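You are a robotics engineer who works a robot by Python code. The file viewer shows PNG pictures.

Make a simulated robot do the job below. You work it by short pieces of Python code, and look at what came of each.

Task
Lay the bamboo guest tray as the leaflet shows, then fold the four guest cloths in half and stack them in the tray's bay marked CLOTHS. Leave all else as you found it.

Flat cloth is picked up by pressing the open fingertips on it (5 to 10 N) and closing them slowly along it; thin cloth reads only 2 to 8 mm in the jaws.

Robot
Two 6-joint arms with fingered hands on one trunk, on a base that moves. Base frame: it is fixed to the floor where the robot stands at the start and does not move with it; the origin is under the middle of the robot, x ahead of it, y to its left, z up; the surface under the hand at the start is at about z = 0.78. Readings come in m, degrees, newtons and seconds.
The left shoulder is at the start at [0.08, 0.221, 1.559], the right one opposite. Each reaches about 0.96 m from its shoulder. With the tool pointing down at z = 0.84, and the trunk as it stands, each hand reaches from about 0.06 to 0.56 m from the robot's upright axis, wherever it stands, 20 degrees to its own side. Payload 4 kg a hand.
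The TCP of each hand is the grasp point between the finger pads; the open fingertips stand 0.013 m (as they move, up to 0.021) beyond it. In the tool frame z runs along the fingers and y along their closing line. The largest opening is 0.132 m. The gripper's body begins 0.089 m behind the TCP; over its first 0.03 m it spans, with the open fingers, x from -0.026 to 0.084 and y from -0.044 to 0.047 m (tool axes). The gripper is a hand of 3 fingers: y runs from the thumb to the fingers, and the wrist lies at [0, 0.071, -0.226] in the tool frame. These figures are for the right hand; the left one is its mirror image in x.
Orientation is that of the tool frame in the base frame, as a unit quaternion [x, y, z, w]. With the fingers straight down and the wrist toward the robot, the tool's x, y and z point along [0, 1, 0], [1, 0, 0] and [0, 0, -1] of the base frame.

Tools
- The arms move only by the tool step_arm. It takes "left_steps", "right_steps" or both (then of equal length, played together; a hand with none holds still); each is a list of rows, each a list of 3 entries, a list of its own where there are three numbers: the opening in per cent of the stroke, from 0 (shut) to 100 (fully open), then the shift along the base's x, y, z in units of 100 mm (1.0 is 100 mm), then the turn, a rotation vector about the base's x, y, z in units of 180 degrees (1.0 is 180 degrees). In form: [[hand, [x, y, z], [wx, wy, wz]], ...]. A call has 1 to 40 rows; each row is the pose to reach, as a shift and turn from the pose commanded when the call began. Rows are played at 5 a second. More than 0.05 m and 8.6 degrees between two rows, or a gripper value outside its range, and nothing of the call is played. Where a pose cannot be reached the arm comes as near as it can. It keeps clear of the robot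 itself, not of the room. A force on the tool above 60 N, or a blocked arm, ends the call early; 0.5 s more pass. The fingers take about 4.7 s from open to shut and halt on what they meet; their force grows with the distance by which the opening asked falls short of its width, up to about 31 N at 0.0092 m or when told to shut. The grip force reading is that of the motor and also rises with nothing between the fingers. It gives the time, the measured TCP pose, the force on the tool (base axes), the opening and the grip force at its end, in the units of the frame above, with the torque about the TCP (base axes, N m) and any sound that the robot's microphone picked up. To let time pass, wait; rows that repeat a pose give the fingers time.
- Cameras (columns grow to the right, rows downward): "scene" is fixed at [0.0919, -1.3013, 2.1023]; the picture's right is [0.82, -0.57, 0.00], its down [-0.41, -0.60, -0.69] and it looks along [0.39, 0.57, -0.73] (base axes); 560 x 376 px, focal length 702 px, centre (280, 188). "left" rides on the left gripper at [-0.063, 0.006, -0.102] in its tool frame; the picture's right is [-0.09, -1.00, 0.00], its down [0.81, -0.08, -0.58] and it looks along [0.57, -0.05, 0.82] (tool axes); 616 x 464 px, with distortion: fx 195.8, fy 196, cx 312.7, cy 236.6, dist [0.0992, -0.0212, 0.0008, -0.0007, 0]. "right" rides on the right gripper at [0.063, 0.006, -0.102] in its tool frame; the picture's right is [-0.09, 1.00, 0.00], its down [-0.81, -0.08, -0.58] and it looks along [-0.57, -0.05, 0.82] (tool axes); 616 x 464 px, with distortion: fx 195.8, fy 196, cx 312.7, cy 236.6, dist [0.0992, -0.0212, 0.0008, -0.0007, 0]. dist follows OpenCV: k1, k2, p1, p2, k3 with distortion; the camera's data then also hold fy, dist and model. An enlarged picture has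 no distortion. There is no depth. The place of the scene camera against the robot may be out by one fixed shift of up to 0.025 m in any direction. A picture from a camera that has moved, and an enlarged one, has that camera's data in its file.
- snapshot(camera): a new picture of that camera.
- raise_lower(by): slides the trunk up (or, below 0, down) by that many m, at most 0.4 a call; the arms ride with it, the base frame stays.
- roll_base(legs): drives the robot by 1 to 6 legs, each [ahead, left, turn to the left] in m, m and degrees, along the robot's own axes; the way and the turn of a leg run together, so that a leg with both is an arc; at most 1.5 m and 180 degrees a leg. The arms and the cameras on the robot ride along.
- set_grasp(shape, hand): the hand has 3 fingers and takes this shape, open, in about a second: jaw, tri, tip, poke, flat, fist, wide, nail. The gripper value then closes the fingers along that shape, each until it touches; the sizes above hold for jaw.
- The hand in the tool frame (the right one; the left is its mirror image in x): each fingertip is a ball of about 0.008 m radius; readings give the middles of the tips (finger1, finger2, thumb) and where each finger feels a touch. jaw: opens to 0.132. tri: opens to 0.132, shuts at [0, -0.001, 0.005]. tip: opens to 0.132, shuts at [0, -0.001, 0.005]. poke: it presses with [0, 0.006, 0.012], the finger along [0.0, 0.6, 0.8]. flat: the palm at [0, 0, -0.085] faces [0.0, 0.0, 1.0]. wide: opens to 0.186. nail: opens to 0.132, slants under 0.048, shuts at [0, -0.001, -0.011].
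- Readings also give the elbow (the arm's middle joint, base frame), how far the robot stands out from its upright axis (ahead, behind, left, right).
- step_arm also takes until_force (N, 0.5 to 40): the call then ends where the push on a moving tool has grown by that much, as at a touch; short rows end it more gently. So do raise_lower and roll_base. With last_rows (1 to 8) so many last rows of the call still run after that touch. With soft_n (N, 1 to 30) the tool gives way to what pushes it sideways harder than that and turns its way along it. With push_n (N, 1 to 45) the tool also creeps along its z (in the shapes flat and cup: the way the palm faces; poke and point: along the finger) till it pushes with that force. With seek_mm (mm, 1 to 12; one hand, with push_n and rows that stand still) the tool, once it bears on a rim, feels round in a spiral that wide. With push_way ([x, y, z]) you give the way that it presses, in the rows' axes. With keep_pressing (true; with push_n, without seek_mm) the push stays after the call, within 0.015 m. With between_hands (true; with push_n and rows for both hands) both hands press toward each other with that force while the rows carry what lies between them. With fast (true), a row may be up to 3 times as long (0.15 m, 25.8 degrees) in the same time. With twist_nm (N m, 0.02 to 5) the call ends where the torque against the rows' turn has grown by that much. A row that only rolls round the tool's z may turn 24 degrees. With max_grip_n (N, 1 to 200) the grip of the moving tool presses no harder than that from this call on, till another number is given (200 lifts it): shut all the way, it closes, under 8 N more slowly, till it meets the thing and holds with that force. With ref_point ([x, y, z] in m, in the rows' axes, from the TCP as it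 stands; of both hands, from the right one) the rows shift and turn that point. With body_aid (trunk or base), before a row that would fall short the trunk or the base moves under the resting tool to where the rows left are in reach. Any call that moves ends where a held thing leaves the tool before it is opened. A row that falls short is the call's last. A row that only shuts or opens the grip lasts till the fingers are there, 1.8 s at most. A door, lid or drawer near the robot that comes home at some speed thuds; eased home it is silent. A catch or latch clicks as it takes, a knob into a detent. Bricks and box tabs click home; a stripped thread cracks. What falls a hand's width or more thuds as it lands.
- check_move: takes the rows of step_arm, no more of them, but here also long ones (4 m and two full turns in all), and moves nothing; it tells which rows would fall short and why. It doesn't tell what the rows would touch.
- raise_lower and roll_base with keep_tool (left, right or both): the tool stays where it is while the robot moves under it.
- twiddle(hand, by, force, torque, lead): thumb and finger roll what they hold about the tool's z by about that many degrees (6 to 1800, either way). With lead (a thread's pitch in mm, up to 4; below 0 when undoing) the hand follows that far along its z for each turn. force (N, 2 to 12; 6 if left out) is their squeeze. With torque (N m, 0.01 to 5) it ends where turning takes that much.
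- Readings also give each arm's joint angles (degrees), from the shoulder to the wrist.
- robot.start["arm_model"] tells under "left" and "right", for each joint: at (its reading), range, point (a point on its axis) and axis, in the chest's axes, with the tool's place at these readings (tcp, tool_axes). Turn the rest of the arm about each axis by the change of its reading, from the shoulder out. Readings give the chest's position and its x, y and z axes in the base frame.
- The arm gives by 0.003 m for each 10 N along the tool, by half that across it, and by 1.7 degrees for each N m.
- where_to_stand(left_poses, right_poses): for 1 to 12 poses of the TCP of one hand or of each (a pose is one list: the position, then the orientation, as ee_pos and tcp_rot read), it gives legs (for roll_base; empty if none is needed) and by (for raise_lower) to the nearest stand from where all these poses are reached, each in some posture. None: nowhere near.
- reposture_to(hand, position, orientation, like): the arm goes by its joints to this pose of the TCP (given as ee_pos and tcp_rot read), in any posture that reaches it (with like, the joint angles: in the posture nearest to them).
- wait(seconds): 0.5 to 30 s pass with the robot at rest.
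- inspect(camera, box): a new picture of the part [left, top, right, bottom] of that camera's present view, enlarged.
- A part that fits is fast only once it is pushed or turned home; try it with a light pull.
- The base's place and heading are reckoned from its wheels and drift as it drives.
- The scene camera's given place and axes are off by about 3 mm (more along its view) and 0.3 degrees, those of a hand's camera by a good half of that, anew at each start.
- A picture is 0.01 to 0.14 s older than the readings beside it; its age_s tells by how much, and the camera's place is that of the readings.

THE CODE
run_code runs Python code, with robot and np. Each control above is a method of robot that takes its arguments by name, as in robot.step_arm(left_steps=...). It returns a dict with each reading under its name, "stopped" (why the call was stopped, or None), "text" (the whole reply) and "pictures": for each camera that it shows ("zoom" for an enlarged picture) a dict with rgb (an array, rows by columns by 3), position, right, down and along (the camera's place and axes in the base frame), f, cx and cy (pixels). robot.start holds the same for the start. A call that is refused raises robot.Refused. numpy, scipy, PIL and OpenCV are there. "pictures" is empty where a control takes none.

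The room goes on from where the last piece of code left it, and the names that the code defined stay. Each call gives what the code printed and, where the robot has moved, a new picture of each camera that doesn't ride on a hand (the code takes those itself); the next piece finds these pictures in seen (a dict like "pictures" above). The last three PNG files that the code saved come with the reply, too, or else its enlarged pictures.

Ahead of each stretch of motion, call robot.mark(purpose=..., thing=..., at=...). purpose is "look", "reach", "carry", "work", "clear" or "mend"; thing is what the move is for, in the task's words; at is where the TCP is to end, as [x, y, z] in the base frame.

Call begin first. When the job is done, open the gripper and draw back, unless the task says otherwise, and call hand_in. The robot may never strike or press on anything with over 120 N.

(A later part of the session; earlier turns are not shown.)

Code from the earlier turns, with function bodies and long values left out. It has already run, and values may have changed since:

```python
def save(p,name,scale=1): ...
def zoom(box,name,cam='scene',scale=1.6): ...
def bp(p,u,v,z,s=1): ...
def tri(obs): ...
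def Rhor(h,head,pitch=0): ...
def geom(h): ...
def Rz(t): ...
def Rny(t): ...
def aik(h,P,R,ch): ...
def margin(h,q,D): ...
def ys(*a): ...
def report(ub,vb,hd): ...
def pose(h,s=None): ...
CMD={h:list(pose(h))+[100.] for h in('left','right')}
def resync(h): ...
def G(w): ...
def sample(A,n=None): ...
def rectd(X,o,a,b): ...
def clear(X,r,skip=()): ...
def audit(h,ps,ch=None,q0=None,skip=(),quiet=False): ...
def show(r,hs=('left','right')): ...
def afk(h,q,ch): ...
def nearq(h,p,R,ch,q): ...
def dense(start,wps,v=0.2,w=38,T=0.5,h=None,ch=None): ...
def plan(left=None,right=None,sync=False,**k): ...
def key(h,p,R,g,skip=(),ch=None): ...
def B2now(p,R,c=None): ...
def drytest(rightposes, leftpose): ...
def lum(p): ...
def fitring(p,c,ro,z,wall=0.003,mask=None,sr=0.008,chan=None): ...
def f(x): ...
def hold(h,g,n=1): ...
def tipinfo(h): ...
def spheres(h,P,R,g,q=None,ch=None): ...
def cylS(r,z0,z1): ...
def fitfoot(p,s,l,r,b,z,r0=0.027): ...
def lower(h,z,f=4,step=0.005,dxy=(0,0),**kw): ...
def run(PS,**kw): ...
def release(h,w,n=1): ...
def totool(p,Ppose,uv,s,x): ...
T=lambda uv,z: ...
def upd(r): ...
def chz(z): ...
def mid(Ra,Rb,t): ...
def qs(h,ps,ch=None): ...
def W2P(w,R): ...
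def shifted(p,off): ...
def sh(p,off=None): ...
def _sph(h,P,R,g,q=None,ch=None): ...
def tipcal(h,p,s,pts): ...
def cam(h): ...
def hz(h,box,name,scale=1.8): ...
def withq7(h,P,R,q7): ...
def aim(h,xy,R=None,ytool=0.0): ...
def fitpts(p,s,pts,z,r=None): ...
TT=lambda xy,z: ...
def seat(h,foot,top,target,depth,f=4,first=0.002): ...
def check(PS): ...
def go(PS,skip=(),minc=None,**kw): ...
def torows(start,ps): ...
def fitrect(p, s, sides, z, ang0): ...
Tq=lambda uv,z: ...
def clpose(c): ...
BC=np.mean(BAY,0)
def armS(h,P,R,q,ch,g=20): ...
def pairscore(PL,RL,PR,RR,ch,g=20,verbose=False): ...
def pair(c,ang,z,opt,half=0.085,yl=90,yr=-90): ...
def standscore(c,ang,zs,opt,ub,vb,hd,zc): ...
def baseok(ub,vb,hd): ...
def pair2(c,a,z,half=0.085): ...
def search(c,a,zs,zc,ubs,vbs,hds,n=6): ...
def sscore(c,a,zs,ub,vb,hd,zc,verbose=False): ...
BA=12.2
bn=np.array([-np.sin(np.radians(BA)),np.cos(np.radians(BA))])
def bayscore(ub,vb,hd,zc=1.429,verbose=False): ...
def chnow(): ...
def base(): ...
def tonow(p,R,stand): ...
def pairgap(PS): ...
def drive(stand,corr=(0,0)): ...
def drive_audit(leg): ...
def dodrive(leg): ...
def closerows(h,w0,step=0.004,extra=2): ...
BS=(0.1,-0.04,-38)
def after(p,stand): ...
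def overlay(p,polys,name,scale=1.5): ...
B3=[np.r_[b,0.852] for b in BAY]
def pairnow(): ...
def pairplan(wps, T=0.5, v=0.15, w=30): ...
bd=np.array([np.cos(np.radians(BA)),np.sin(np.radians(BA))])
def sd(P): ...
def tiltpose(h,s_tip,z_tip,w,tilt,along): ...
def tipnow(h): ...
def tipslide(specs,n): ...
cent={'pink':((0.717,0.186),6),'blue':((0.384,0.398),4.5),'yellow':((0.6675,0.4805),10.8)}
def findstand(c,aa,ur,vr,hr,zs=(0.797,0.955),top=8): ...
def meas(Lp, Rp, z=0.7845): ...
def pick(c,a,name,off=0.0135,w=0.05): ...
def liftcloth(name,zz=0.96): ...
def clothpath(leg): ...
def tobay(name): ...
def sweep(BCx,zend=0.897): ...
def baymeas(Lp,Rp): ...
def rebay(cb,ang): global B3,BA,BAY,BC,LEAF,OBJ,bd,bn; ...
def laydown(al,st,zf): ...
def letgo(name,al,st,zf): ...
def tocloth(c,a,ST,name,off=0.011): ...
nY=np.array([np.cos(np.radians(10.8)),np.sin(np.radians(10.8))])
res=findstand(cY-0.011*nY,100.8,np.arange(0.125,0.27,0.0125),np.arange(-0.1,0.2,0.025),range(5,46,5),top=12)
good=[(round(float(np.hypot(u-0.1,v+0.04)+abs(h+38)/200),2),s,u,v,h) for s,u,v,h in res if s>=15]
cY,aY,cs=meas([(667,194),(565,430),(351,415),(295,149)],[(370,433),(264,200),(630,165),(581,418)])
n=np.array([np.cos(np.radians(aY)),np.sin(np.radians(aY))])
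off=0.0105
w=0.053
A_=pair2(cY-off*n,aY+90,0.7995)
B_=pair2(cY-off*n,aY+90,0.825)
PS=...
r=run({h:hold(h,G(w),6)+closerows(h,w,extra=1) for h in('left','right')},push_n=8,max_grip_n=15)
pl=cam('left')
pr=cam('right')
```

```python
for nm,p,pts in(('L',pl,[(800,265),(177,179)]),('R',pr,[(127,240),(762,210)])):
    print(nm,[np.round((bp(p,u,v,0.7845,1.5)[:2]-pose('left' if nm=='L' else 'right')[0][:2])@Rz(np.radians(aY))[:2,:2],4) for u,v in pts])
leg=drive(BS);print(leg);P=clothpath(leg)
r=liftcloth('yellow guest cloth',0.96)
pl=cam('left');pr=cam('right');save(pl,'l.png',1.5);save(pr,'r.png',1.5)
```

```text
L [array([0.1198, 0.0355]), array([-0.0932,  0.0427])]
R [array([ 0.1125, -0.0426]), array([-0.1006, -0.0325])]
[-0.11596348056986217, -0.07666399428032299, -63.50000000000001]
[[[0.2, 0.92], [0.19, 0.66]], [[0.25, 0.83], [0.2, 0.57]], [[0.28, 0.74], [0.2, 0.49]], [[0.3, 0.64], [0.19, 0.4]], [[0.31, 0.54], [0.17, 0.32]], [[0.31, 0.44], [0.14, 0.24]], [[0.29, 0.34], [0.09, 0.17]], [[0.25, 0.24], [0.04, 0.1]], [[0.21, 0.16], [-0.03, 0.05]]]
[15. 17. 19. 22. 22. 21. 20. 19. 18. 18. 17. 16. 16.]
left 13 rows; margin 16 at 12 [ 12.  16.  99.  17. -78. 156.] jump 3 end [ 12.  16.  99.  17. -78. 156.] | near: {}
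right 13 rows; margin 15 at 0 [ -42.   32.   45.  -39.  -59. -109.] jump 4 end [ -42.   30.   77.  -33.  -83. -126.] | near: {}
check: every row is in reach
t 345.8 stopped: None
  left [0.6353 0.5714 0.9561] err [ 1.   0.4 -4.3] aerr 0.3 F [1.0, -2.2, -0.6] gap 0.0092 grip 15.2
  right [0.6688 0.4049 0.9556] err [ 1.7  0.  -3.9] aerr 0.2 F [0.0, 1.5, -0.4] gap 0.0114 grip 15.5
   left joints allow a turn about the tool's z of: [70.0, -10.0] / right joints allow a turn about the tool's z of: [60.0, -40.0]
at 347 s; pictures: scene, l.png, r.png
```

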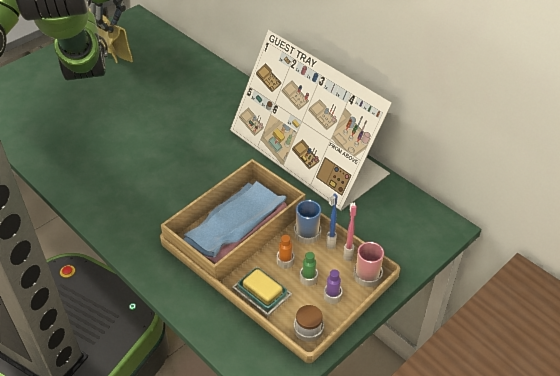

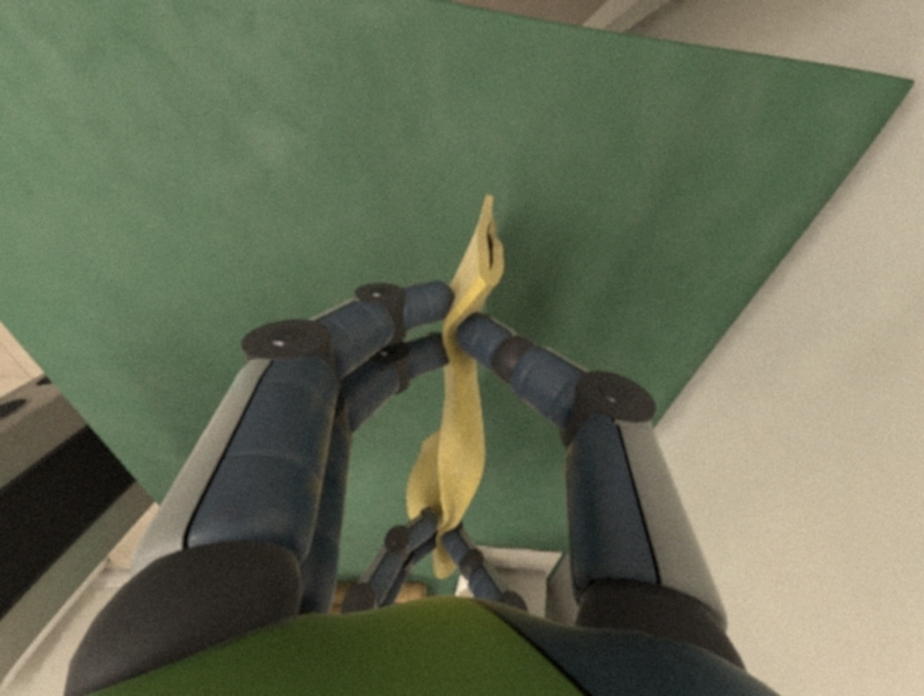

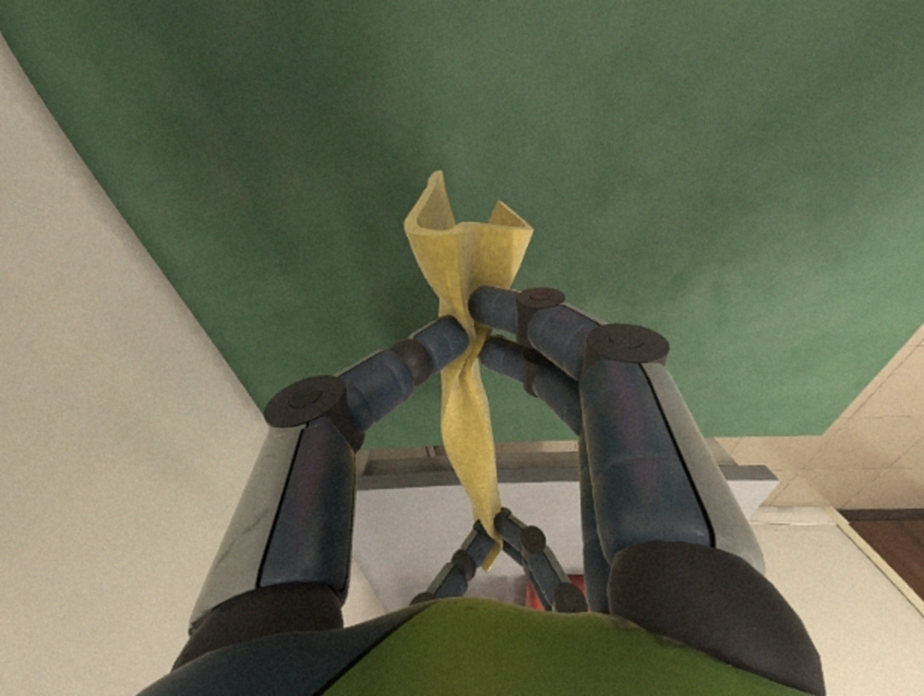

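```python
A_=pair2(BC+0.175*bn+0.004*bd,BA+4,0.938);LN=tonow(A_[0],A_[1],BS);RN=tonow(A_[2],A_[3],BS);d=LN[0]-RN[0]
robot.mark(purpose='carry',thing='yellow guest cloth',at=[float(x) for x in pair2(BC-0.045*bn,BA,0.86)[2]])
PS=pairplan([dict(c=(LN[0]+RN[0])[:2]/2,a=np.degrees(np.arctan2(d[1],d[0])),z=0.938,v=0.15)]);print(pairgap(PS))
r=go(PS,minc=0.015);assert not r['stopped']
leg=drive(BS);m=drive_audit(leg);P=clothpath(leg);assert m>0.03 and P[:,:,1].min()>0.125
r=dodrive(leg);show(r)
pl=cam('left');pr=cam('right');overlay(pl,[B3],'l.png',1.5);overlay(pr,[B3],'r.png',1.5)
```

```text
[17. 19. 23. 19. 14. 11. 10.]
left 7 rows; margin 17 at 0 [ 12.  15. 100.  17. -79. 155.] jump 4 end [ 13.   3. 111.  28. -86. 137.] | near: {}
right 7 rows; margin 10 at 6 [ -54.   17.   93.  -42. -105. -103.] jump 5 end [ -54.   17.   93.  -42. -105. -103.] | near: {}
check: every row is in reach
t 349.3 stopped: None
  left [0.5736 0.5044 0.9345] err [ 1.2  0.1 -4. ] aerr 0.3 F [0.2, -2.3, 0.0] gap 0.009 grip 15.0
  right [0.5453 0.3378 0.9338] err [ 1.8  0.3 -3.8] aerr 0.3 F [0.6, 1.8, -0.4] gap 0.011 grip 14.8
   left joints allow a turn about the tool's z of: [50.0, -30.0] / right joints allow a turn about the tool's z of: [10.0, -70.0]
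drive [ -0.116  -0.077 -63.5  ] {}
[[[0.14, 0.86], [0.04, 0.62]], [[0.18, 0.78], [0.05, 0.56]], [[0.21, 0.7], [0.05, 0.5]], [[0.23, 0.61], [0.04, 0.43]], [[0.23, 0.52], [0.02, 0.37]], [[0.23, 0.43], [-0.0, 0.31]], [[0.21, 0.35], [-0.04, 0.26]], [[0.18, 0.26], [-0.08, 0.21]], [[0.13, 0.18], [-0.13, 0.17]]]
base [  0.1018  -0.0214 -38.6   ] [ 0.0967 -0.0382] stopped None t 353.2
t 353.2 stopped: None
  left [ 0.679  -0.1308  0.9348] err [0. 0. 0.] aerr 0.0 F [-2.5, -1.8, 0.4] gap 0.0084 grip 15.0
  right [ 0.5169 -0.1792  0.9339] err [0. 0. 0.] aerr 0.0 F [2.2, 0.6, -0.6] gap 0.0106 grip 14.9
at 354 s; pictures: scene, l.png, r.png
```

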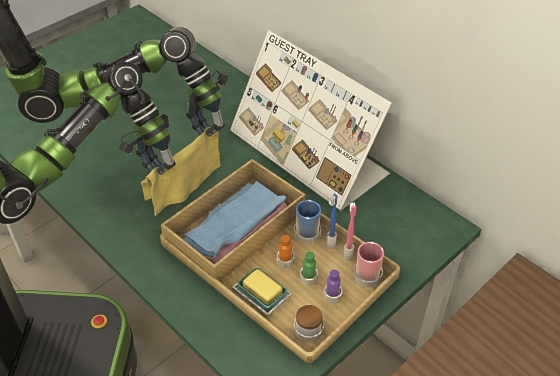

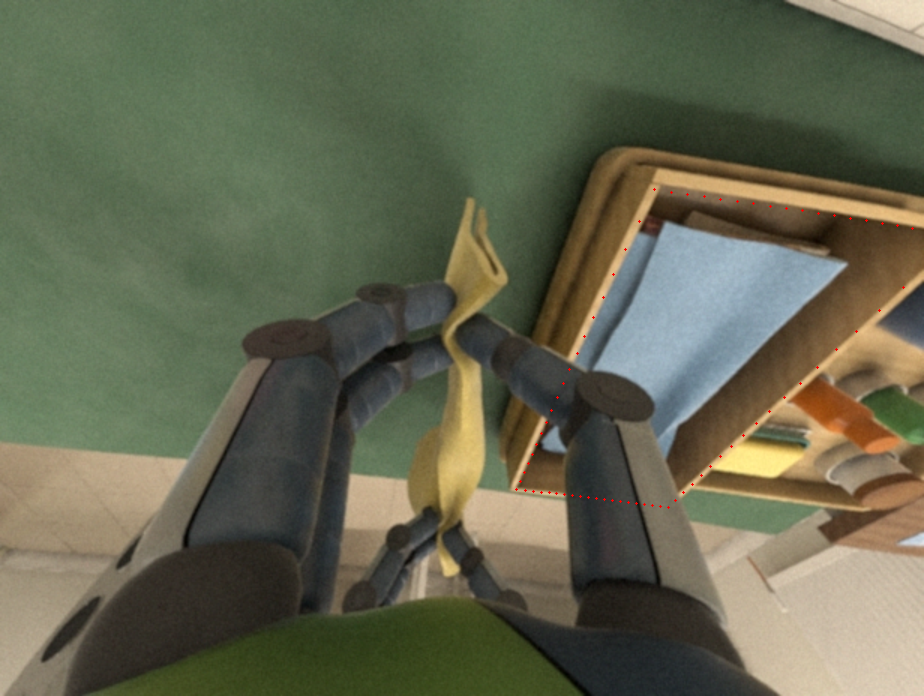

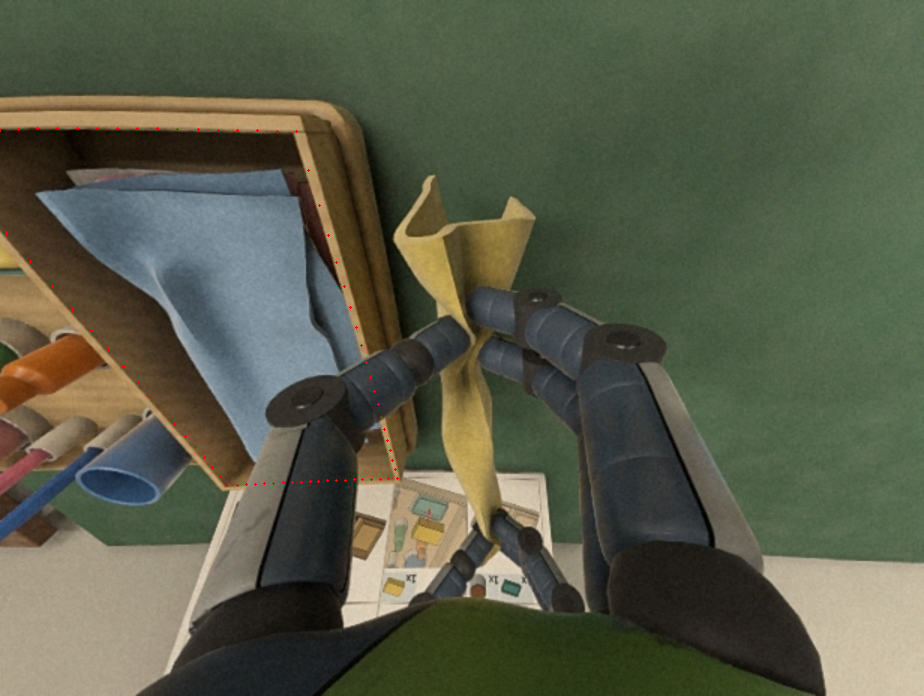

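```python
BCx=BC+0.005*bd
PS=pairplan([dict(c=BCx+bn*0.11,a=BA,z=0.921,v=0.1),dict(c=BCx+bn*0.035,z=0.90,v=0.07)])
print(pairgap(PS));r=go(PS,skip=('table',),minc=0.01)
pl=cam('left');pr=cam('right');save(pl,'l.png',1.5);save(pr,'r.png',1.5);c=zoom([150,140,280,240],'c.png',scale=1.4)
```

```text
[11. 12. 13. 14. 15. 17. 18. 19. 21. 22. 23. 23.]
left 12 rows; margin 30 at 0 [ 12.   4. 110.  29. -85. 137.] jump 3 end [  0.  18.  85.  25. -72. 139.] | near: {}
right 12 rows; margin 11 at 0 [ -54.   17.   92.  -42. -104. -103.] jump 2 end [ -39.   19.   84.  -39.  -92. -107.] | near: {}
check: every row is in reach
t 356.5 stopped: None
  left [ 0.7118 -0.2696  0.9002] err [-0.2 -0.1 -0.3] aerr 0.3 F [-2.5, -0.9, 0.3] gap 0.0084 grip 15.1
  right [ 0.547  -0.3067  0.8995] err [ 0.1 -0.1 -0.1] aerr 0.2 F [2.7, 0.9, -0.1] gap 0.0106 grip 15.1
   left joints allow a turn about the tool's z of: [80.0, -20.0] / right joints allow a turn about the tool's z of: [40.0, -60.0]
at 357 s; pictures: scene, l.png, r.png, c.png
```

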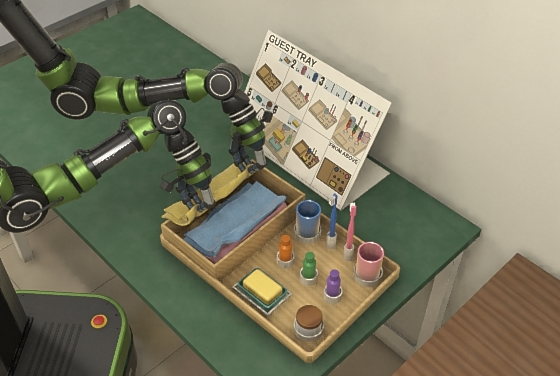

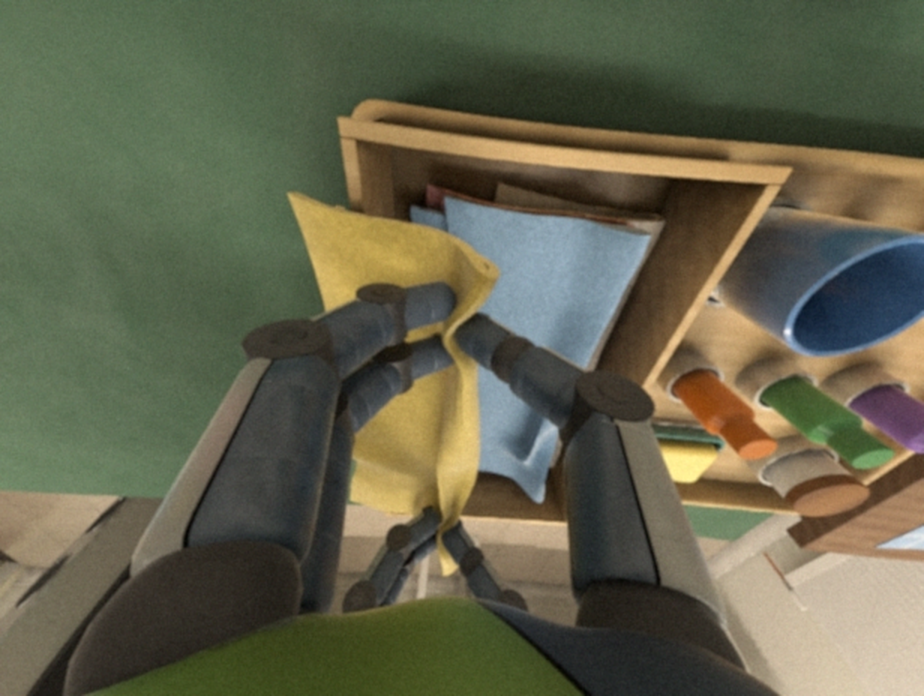

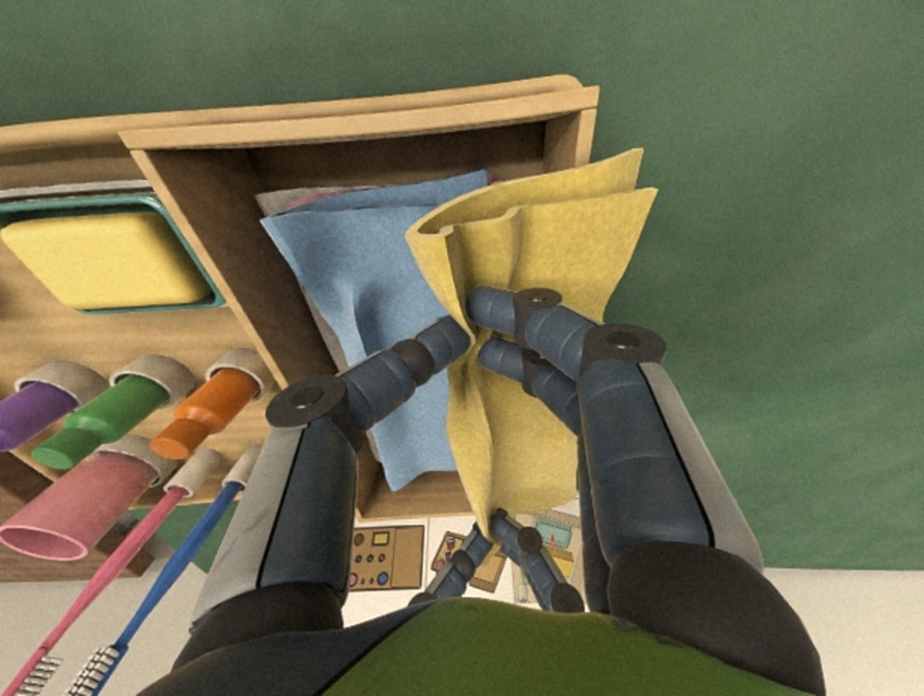

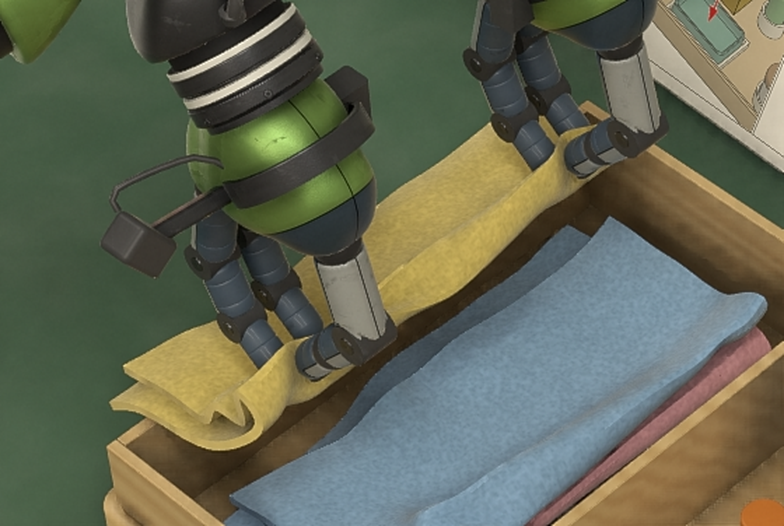

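```python
cb,ang=baymeas([(355,138),(767,185)],[(579,110),(143,150)])
print('yellow top far',sd(bp(pl,287,193,0.860,1.5)),'top near',sd(bp(pr,658,190,0.862,1.5)),'bottom near',sd(bp(pr,643,148,0.855,1.5)))
print(sd(CMD['left'][0]),sd(CMD['right'][0]))
assert np.abs(cb).max()<0.007
rebay(cb,ang*0.6)
B=BC+0.005*bd
PS=pairplan([dict(c=B+bn*0.005,a=BA,z=0.88,v=0.06),dict(c=B-bn*0.026,z=0.864,v=0.05),dict(c=B-bn*0.046,z=0.86,v=0.04)],T=0.4)
print(pairgap(PS));r=go(PS,skip=('table',),minc=0.002)
pl=cam('left');pr=cam('right');save(pl,'l.png',1.5);save(pr,'r.png',1.5);c=zoom([140,110,330,290],'c.png',scale=1.2)
```

```text
[[0.1486, 0.0847], [0.1461, -0.087], [-0.1454, 0.0835], [-0.1458, -0.0871]]
bay centre [ 0.0009 -0.0015] angle 0.13
yellow top far [0.1274 0.1124] top near [-0.1171  0.1152] bottom near [-0.1311  0.1089]
[0.0896 0.035 ] [-0.0796  0.035 ]
[23. 25. 26. 28. 29. 30. 31. 33. 33. 33. 33. 32.]
left 12 rows; margin 32 at 11 [ -5.  30.  61.  25. -58. 139.] jump 3 end [ -5.  30.  61.  25. -58. 139.] | near: {'bay': (18, 11), 'bluecup': (27, 11)}
right 12 rows; margin 23 at 0 [ -39.   19.   84.  -39.  -92. -107.] jump 2 end [ -30.   22.   72.  -38.  -80. -109.] | near: {'bay': (17, 11)}
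check: every row is in reach
t 360.0 stopped: None
  left [ 0.7309 -0.35    0.8604] err [-0.1 -0.4 -0.1] aerr 0.2 F [-2.6, -1.0, -0.5] gap 0.0084 grip 15.4
  right [ 0.5664 -0.3872  0.8596] err [ 0.4 -0.2  0. ] aerr 0.2 F [2.2, 1.2, 0.0] gap 0.0106 grip 14.9
   left joints allow a turn about the tool's z of: [70.0, -20.0] / right joints allow a turn about the tool's z of: [80.0, -50.0]
at 360 s; pictures: scene, l.png, r.png, c.png
```

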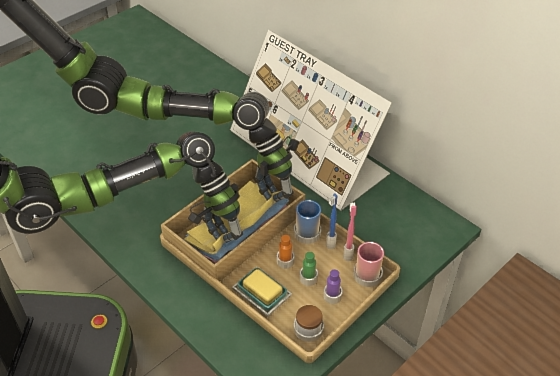

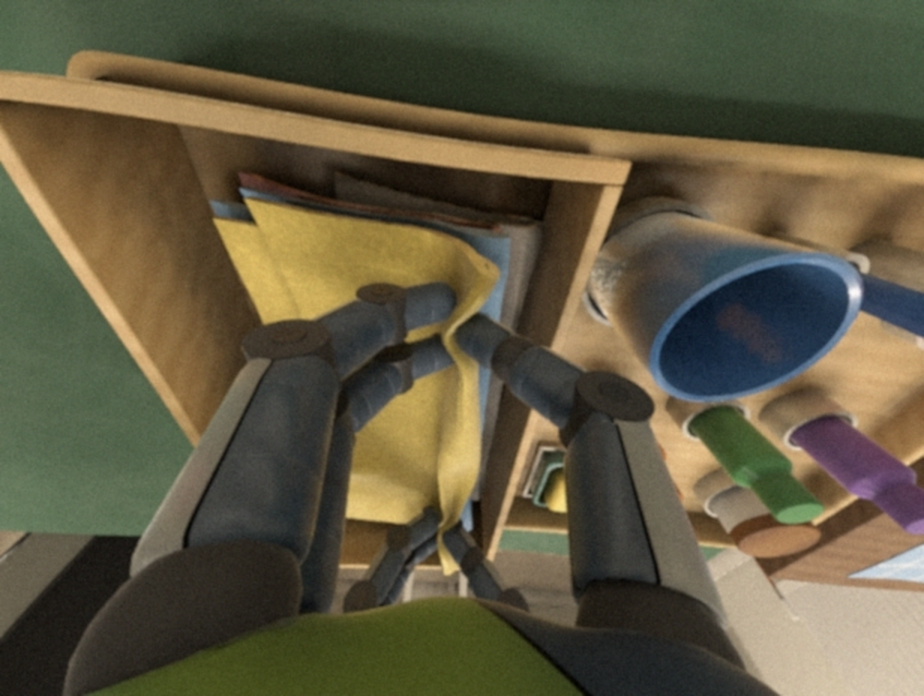

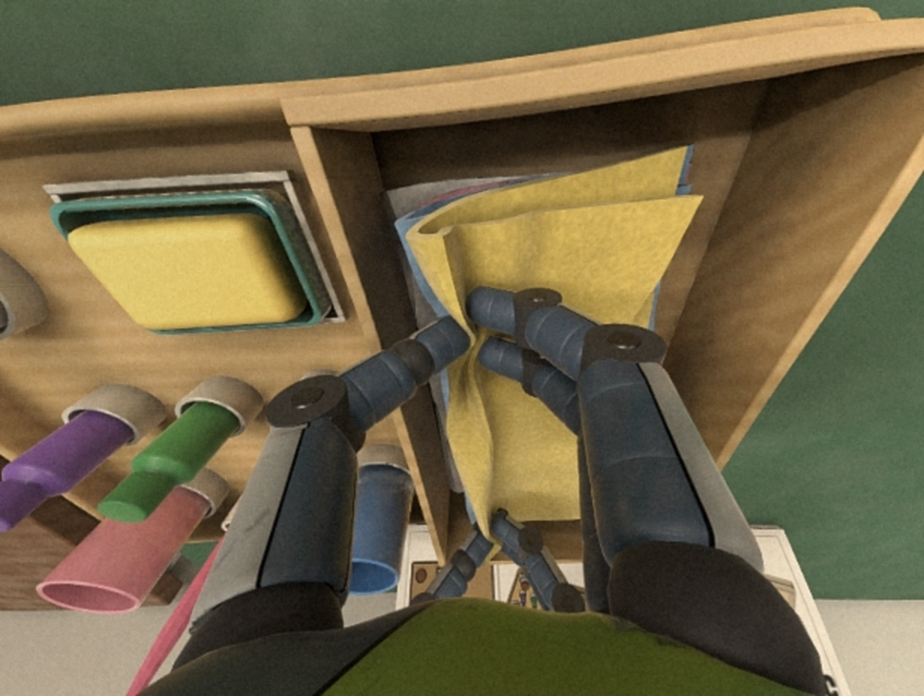

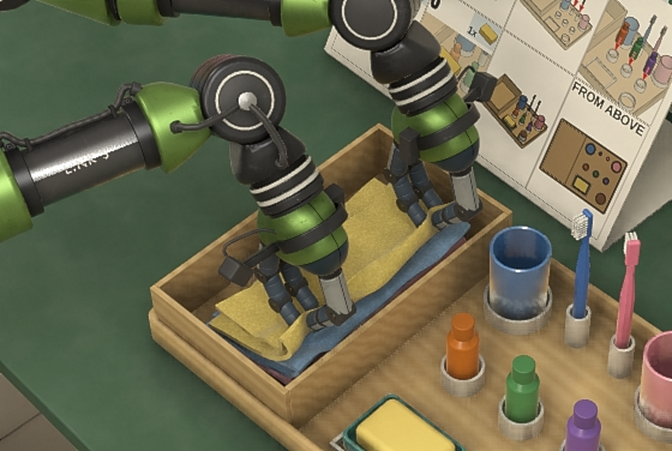

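```python
robot.mark(purpose='clear',thing='yellow guest cloth',at=[float(x) for x in pair2(B-0.01*bn,BA,0.925)[2]])
PS=pairplan([dict(g=G(0.019),c=B-bn*0.050,z=0.861,t=0.6),dict(g=G(0.03),c=B-bn*0.054,z=0.872,t=0.6),dict(g=G(0.036),c=B-bn*0.052,z=0.895,v=0.06),dict(g=G(0.046),c=B-bn*0.015,z=0.925,v=0.1)],T=0.3)
print(pairgap(PS));r=go(PS,skip=('table',),minc=0.001)
pl=cam('left');pr=cam('right');save(pl,'l.png',1.5);save(pr,'r.png',1.5);c=zoom([165,160,315,280],'c.png',scale=1.5)
```

```text
[32. 32. 31. 31. 32. 32. 32. 31. 30. 28. 25. 24.]
left 12 rows; margin 29 at 11 [ -3.  25.  79.  23. -71. 143.] jump 5 end [ -3.  25.  79.  23. -71. 143.] | near: {'bay': (4, 4), 'bluecup': (19, 5)}
right 12 rows; margin 24 at 11 [ -33.   21.   85.  -38.  -91. -113.] jump 3 end [ -33.   21.   85.  -38.  -91. -113.] | near: {'bay': (3, 4)}
check: every row is in reach
t 363.2 stopped: None
  left [ 0.7242 -0.3195  0.925 ] err [ 0.1 -0.1 -0.4] aerr 0.2 F [-0.3, -0.7, -0.1] gap 0.0452 grip 0.0
  right [ 0.5591 -0.3573  0.9243] err [-0.  -0.5 -0.2] aerr 0.3 F [0.6, 0.0, -0.3] gap 0.0458 grip 0.0
   left joints allow a turn about the tool's z of: [90.0, -20.0] / right joints allow a turn about the tool's z of: [40.0, -50.0]
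at 363 s; pictures: scene, l.png, r.png, c.png
```

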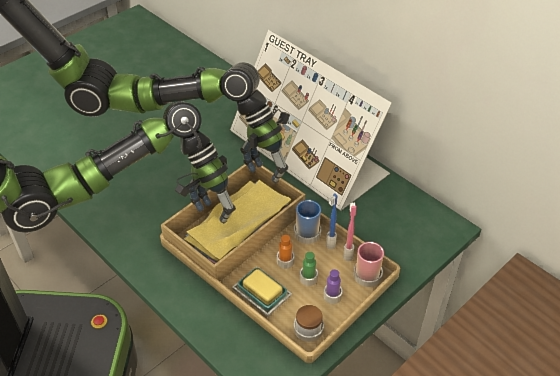

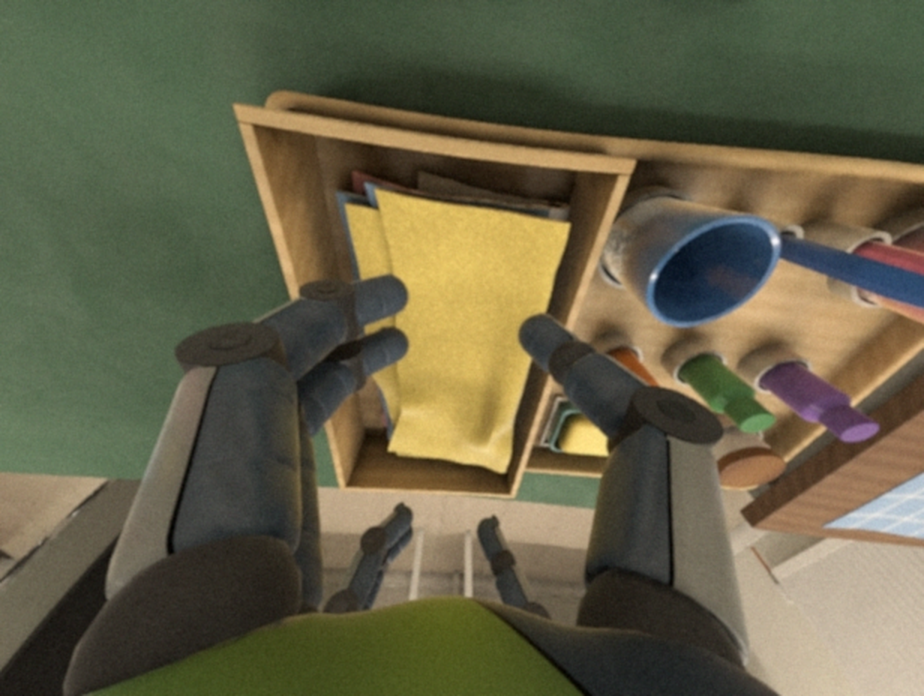

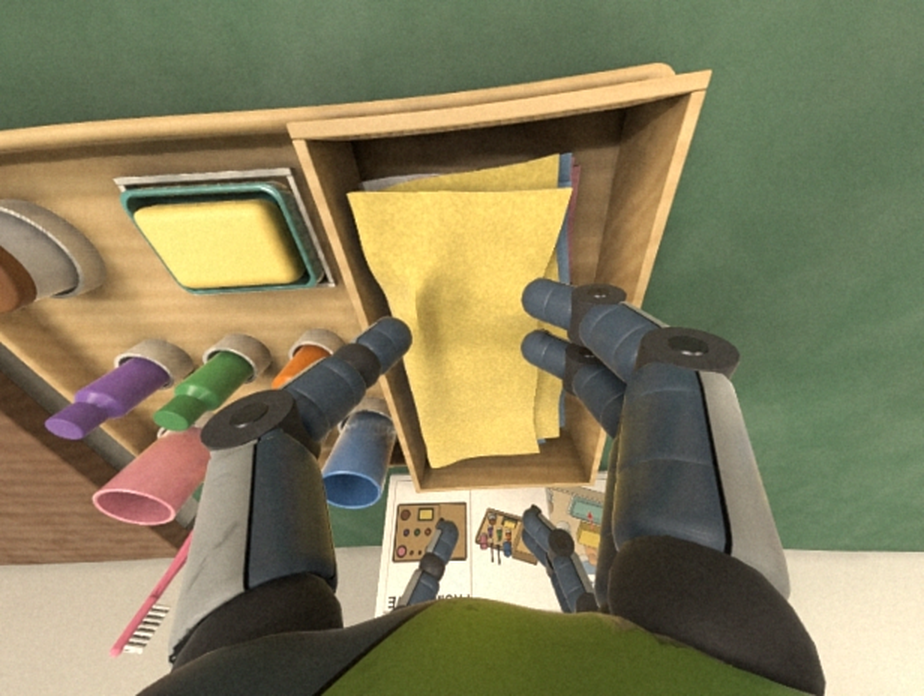

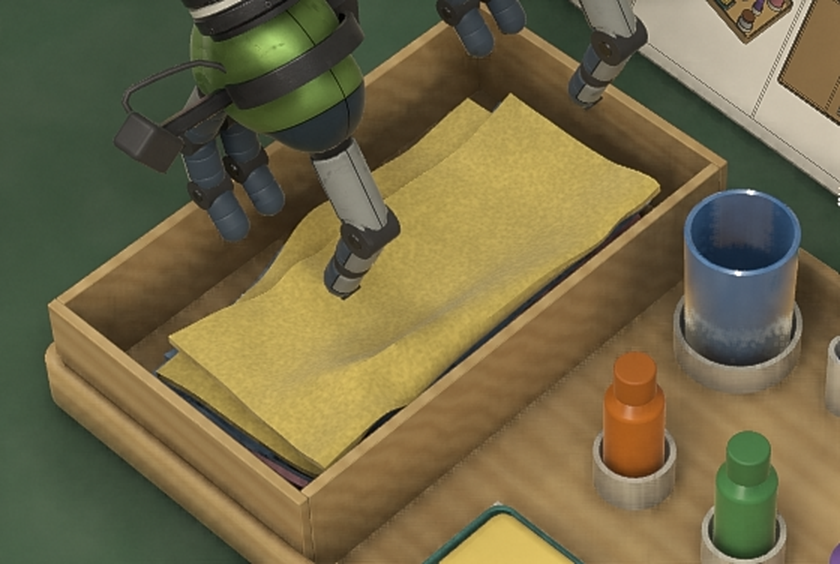

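```python
cs_=sh(c,(-0.001,0.001))
for nm,o in (('fold far',[(pl,571,224,1.5),(pr,432,467,1.5)]),('fold near',[(pr,348,194,1.5),(pl,506,473,1.5)]),('top far',[(pl,375,189,1.5),(pr,539,453,1.5)]),('bot far',[(pl,345,205,1.5),(pr,559,436,1.5)]),('top near',[(pr,572,188,1.5),(pl,388,448,1.5)]),('bot near',[(pr,559,154,1.5),(cs_,157,373,1.5)])):
    X,e=tri(o);print(nm,sd(X),X[2].round(4),np.round(e,4))
a=hz('right',[60,90,250,230],'a.png',scale=1.3);b_=zoom([220,180,410,365],'b.png',scale=1.6);d_=zoom([225,20,400,215],'c.png',scale=1.7)
```

```text
fold far [ 0.1211 -0.0716] 0.844 [0. 0.]
fold near [-0.124  -0.0754] 0.8419 [0.001 0.001]
top far [0.1264 0.0399] 0.8308 [0.0011 0.0011]
bot far [0.1143 0.0619] 0.8202 [0.0009 0.0009]
top near [-0.1136  0.0497] 0.8261 [0.0014 0.0014]
bot near [-0.129   0.0379] 0.826 [0.0019 0.0019]
at 363 s; pictures: a.png, b.png, c.png
```

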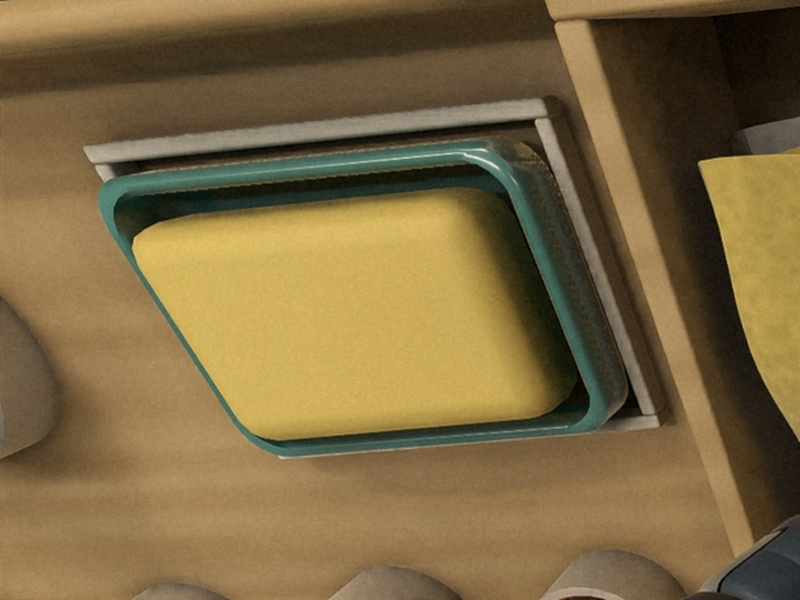

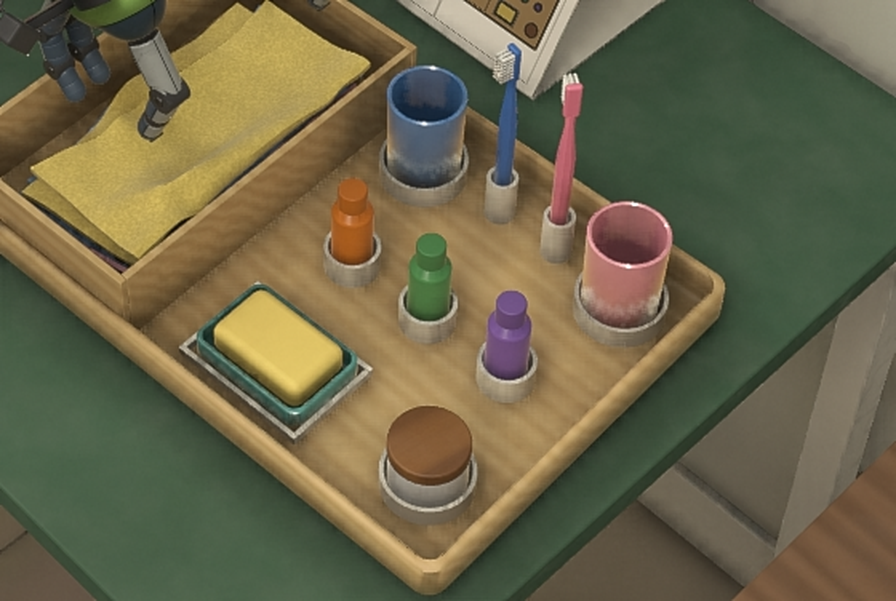

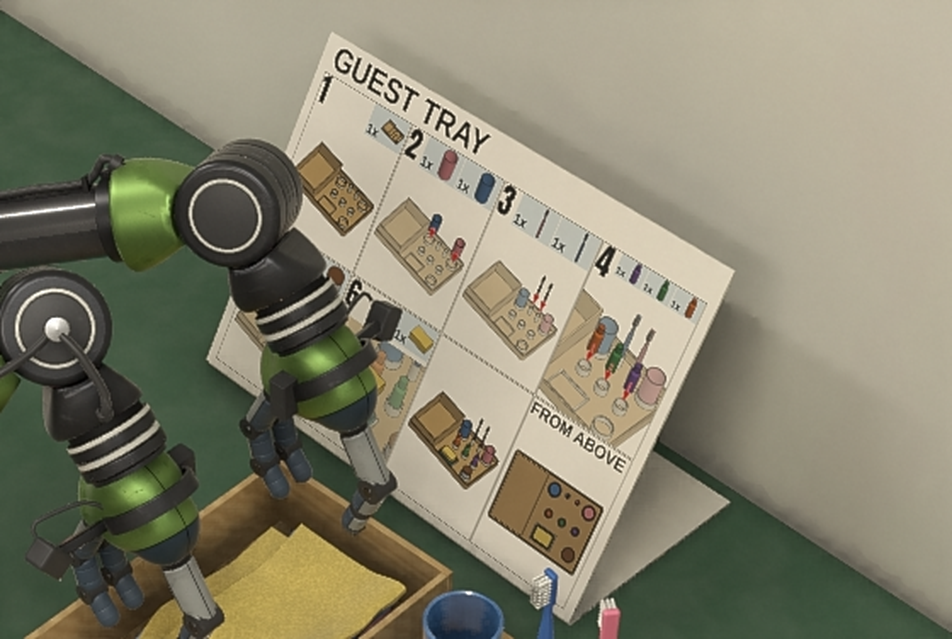

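```python
cE=np.array([0.575,0.01])
robot.mark(purpose='clear',thing='guest cloths',at=[float(x) for x in pair2(cE,53,0.96)[2]])
PS=pairplan([dict(c=cE,a=53,z=0.96,g=100,t=3.0)]);print(pairgap(PS))
r=go(PS,minc=0.015)
c=zoom([150,145,410,370],'c.png',scale=1.8);d_=zoom([165,160,315,280],'b.png',scale=1.5)
```

```text
[24. 24. 24. 23. 23. 22. 21. 21. 20. 20. 21. 21. 21. 19. 17. 15. 14. 14.]
left 18 rows; margin 14 at 17 [ 42. -14. 133.  25. -86. 145.] jump 5 end [ 42. -14. 133.  25. -86. 145.] | near: {}
right 18 rows; margin 22 at 11 [ -56.   16.   96.  -37.  -93. -121.] jump 2 end [ -66.   19.   94.  -36.  -92. -123.] | near: {}
check: every row is in reach
t 367.3 stopped: None
  left [0.6263 0.0774 0.9603] err [ 0.4 -0.2 -0.1] aerr 0.3 F [-0.2, -1.8, 0.1] gap 0.132 grip 0.0
  right [ 0.5242 -0.0578  0.9592] err [ 0.1 -0.2 -0.3] aerr 0.2 F [0.4, -0.5, 0.0] gap 0.132 grip 0.0
   left joints allow a turn about the tool's z of: [50.0, -20.0] / right joints allow a turn about the tool's z of: [40.0, -50.0]
at 367 s; pictures: scene, c.png, b.png
```

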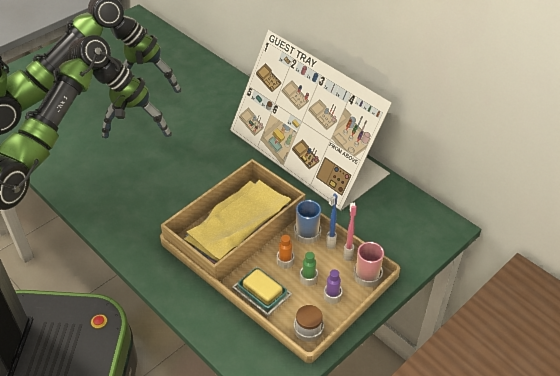

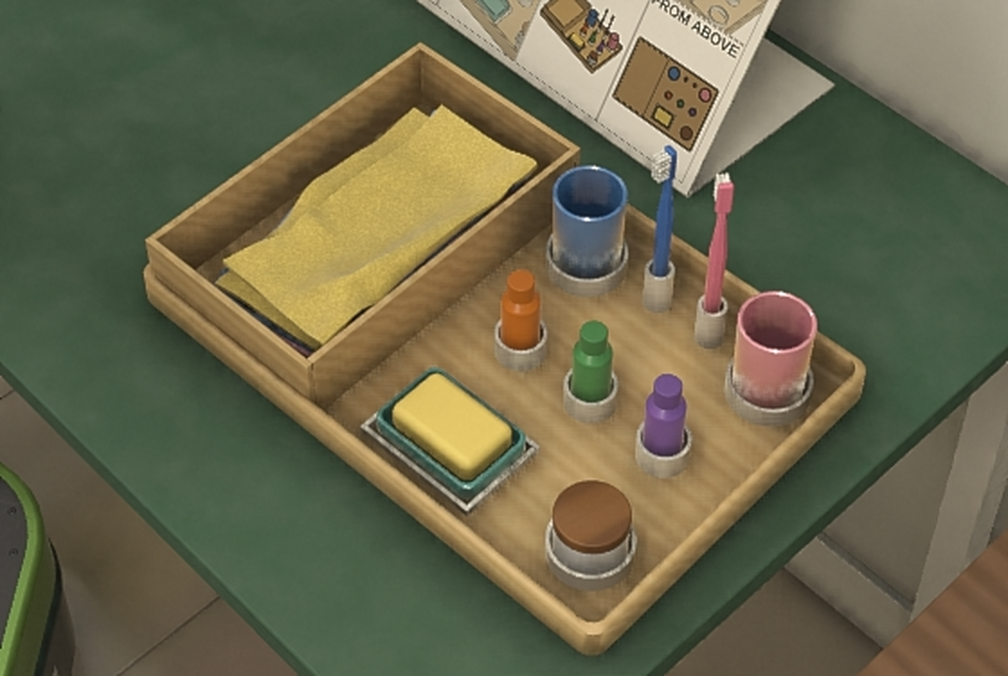

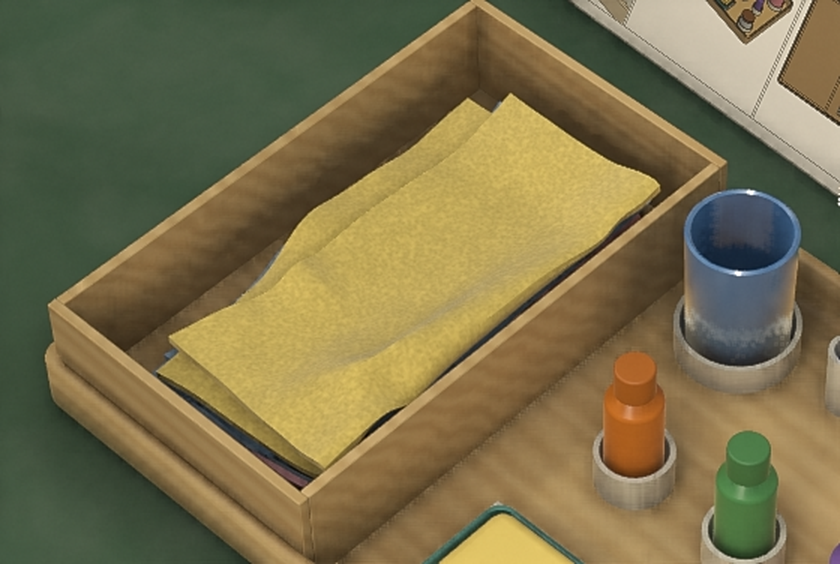

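Request:
hand_in()

```text
Handed in.
```

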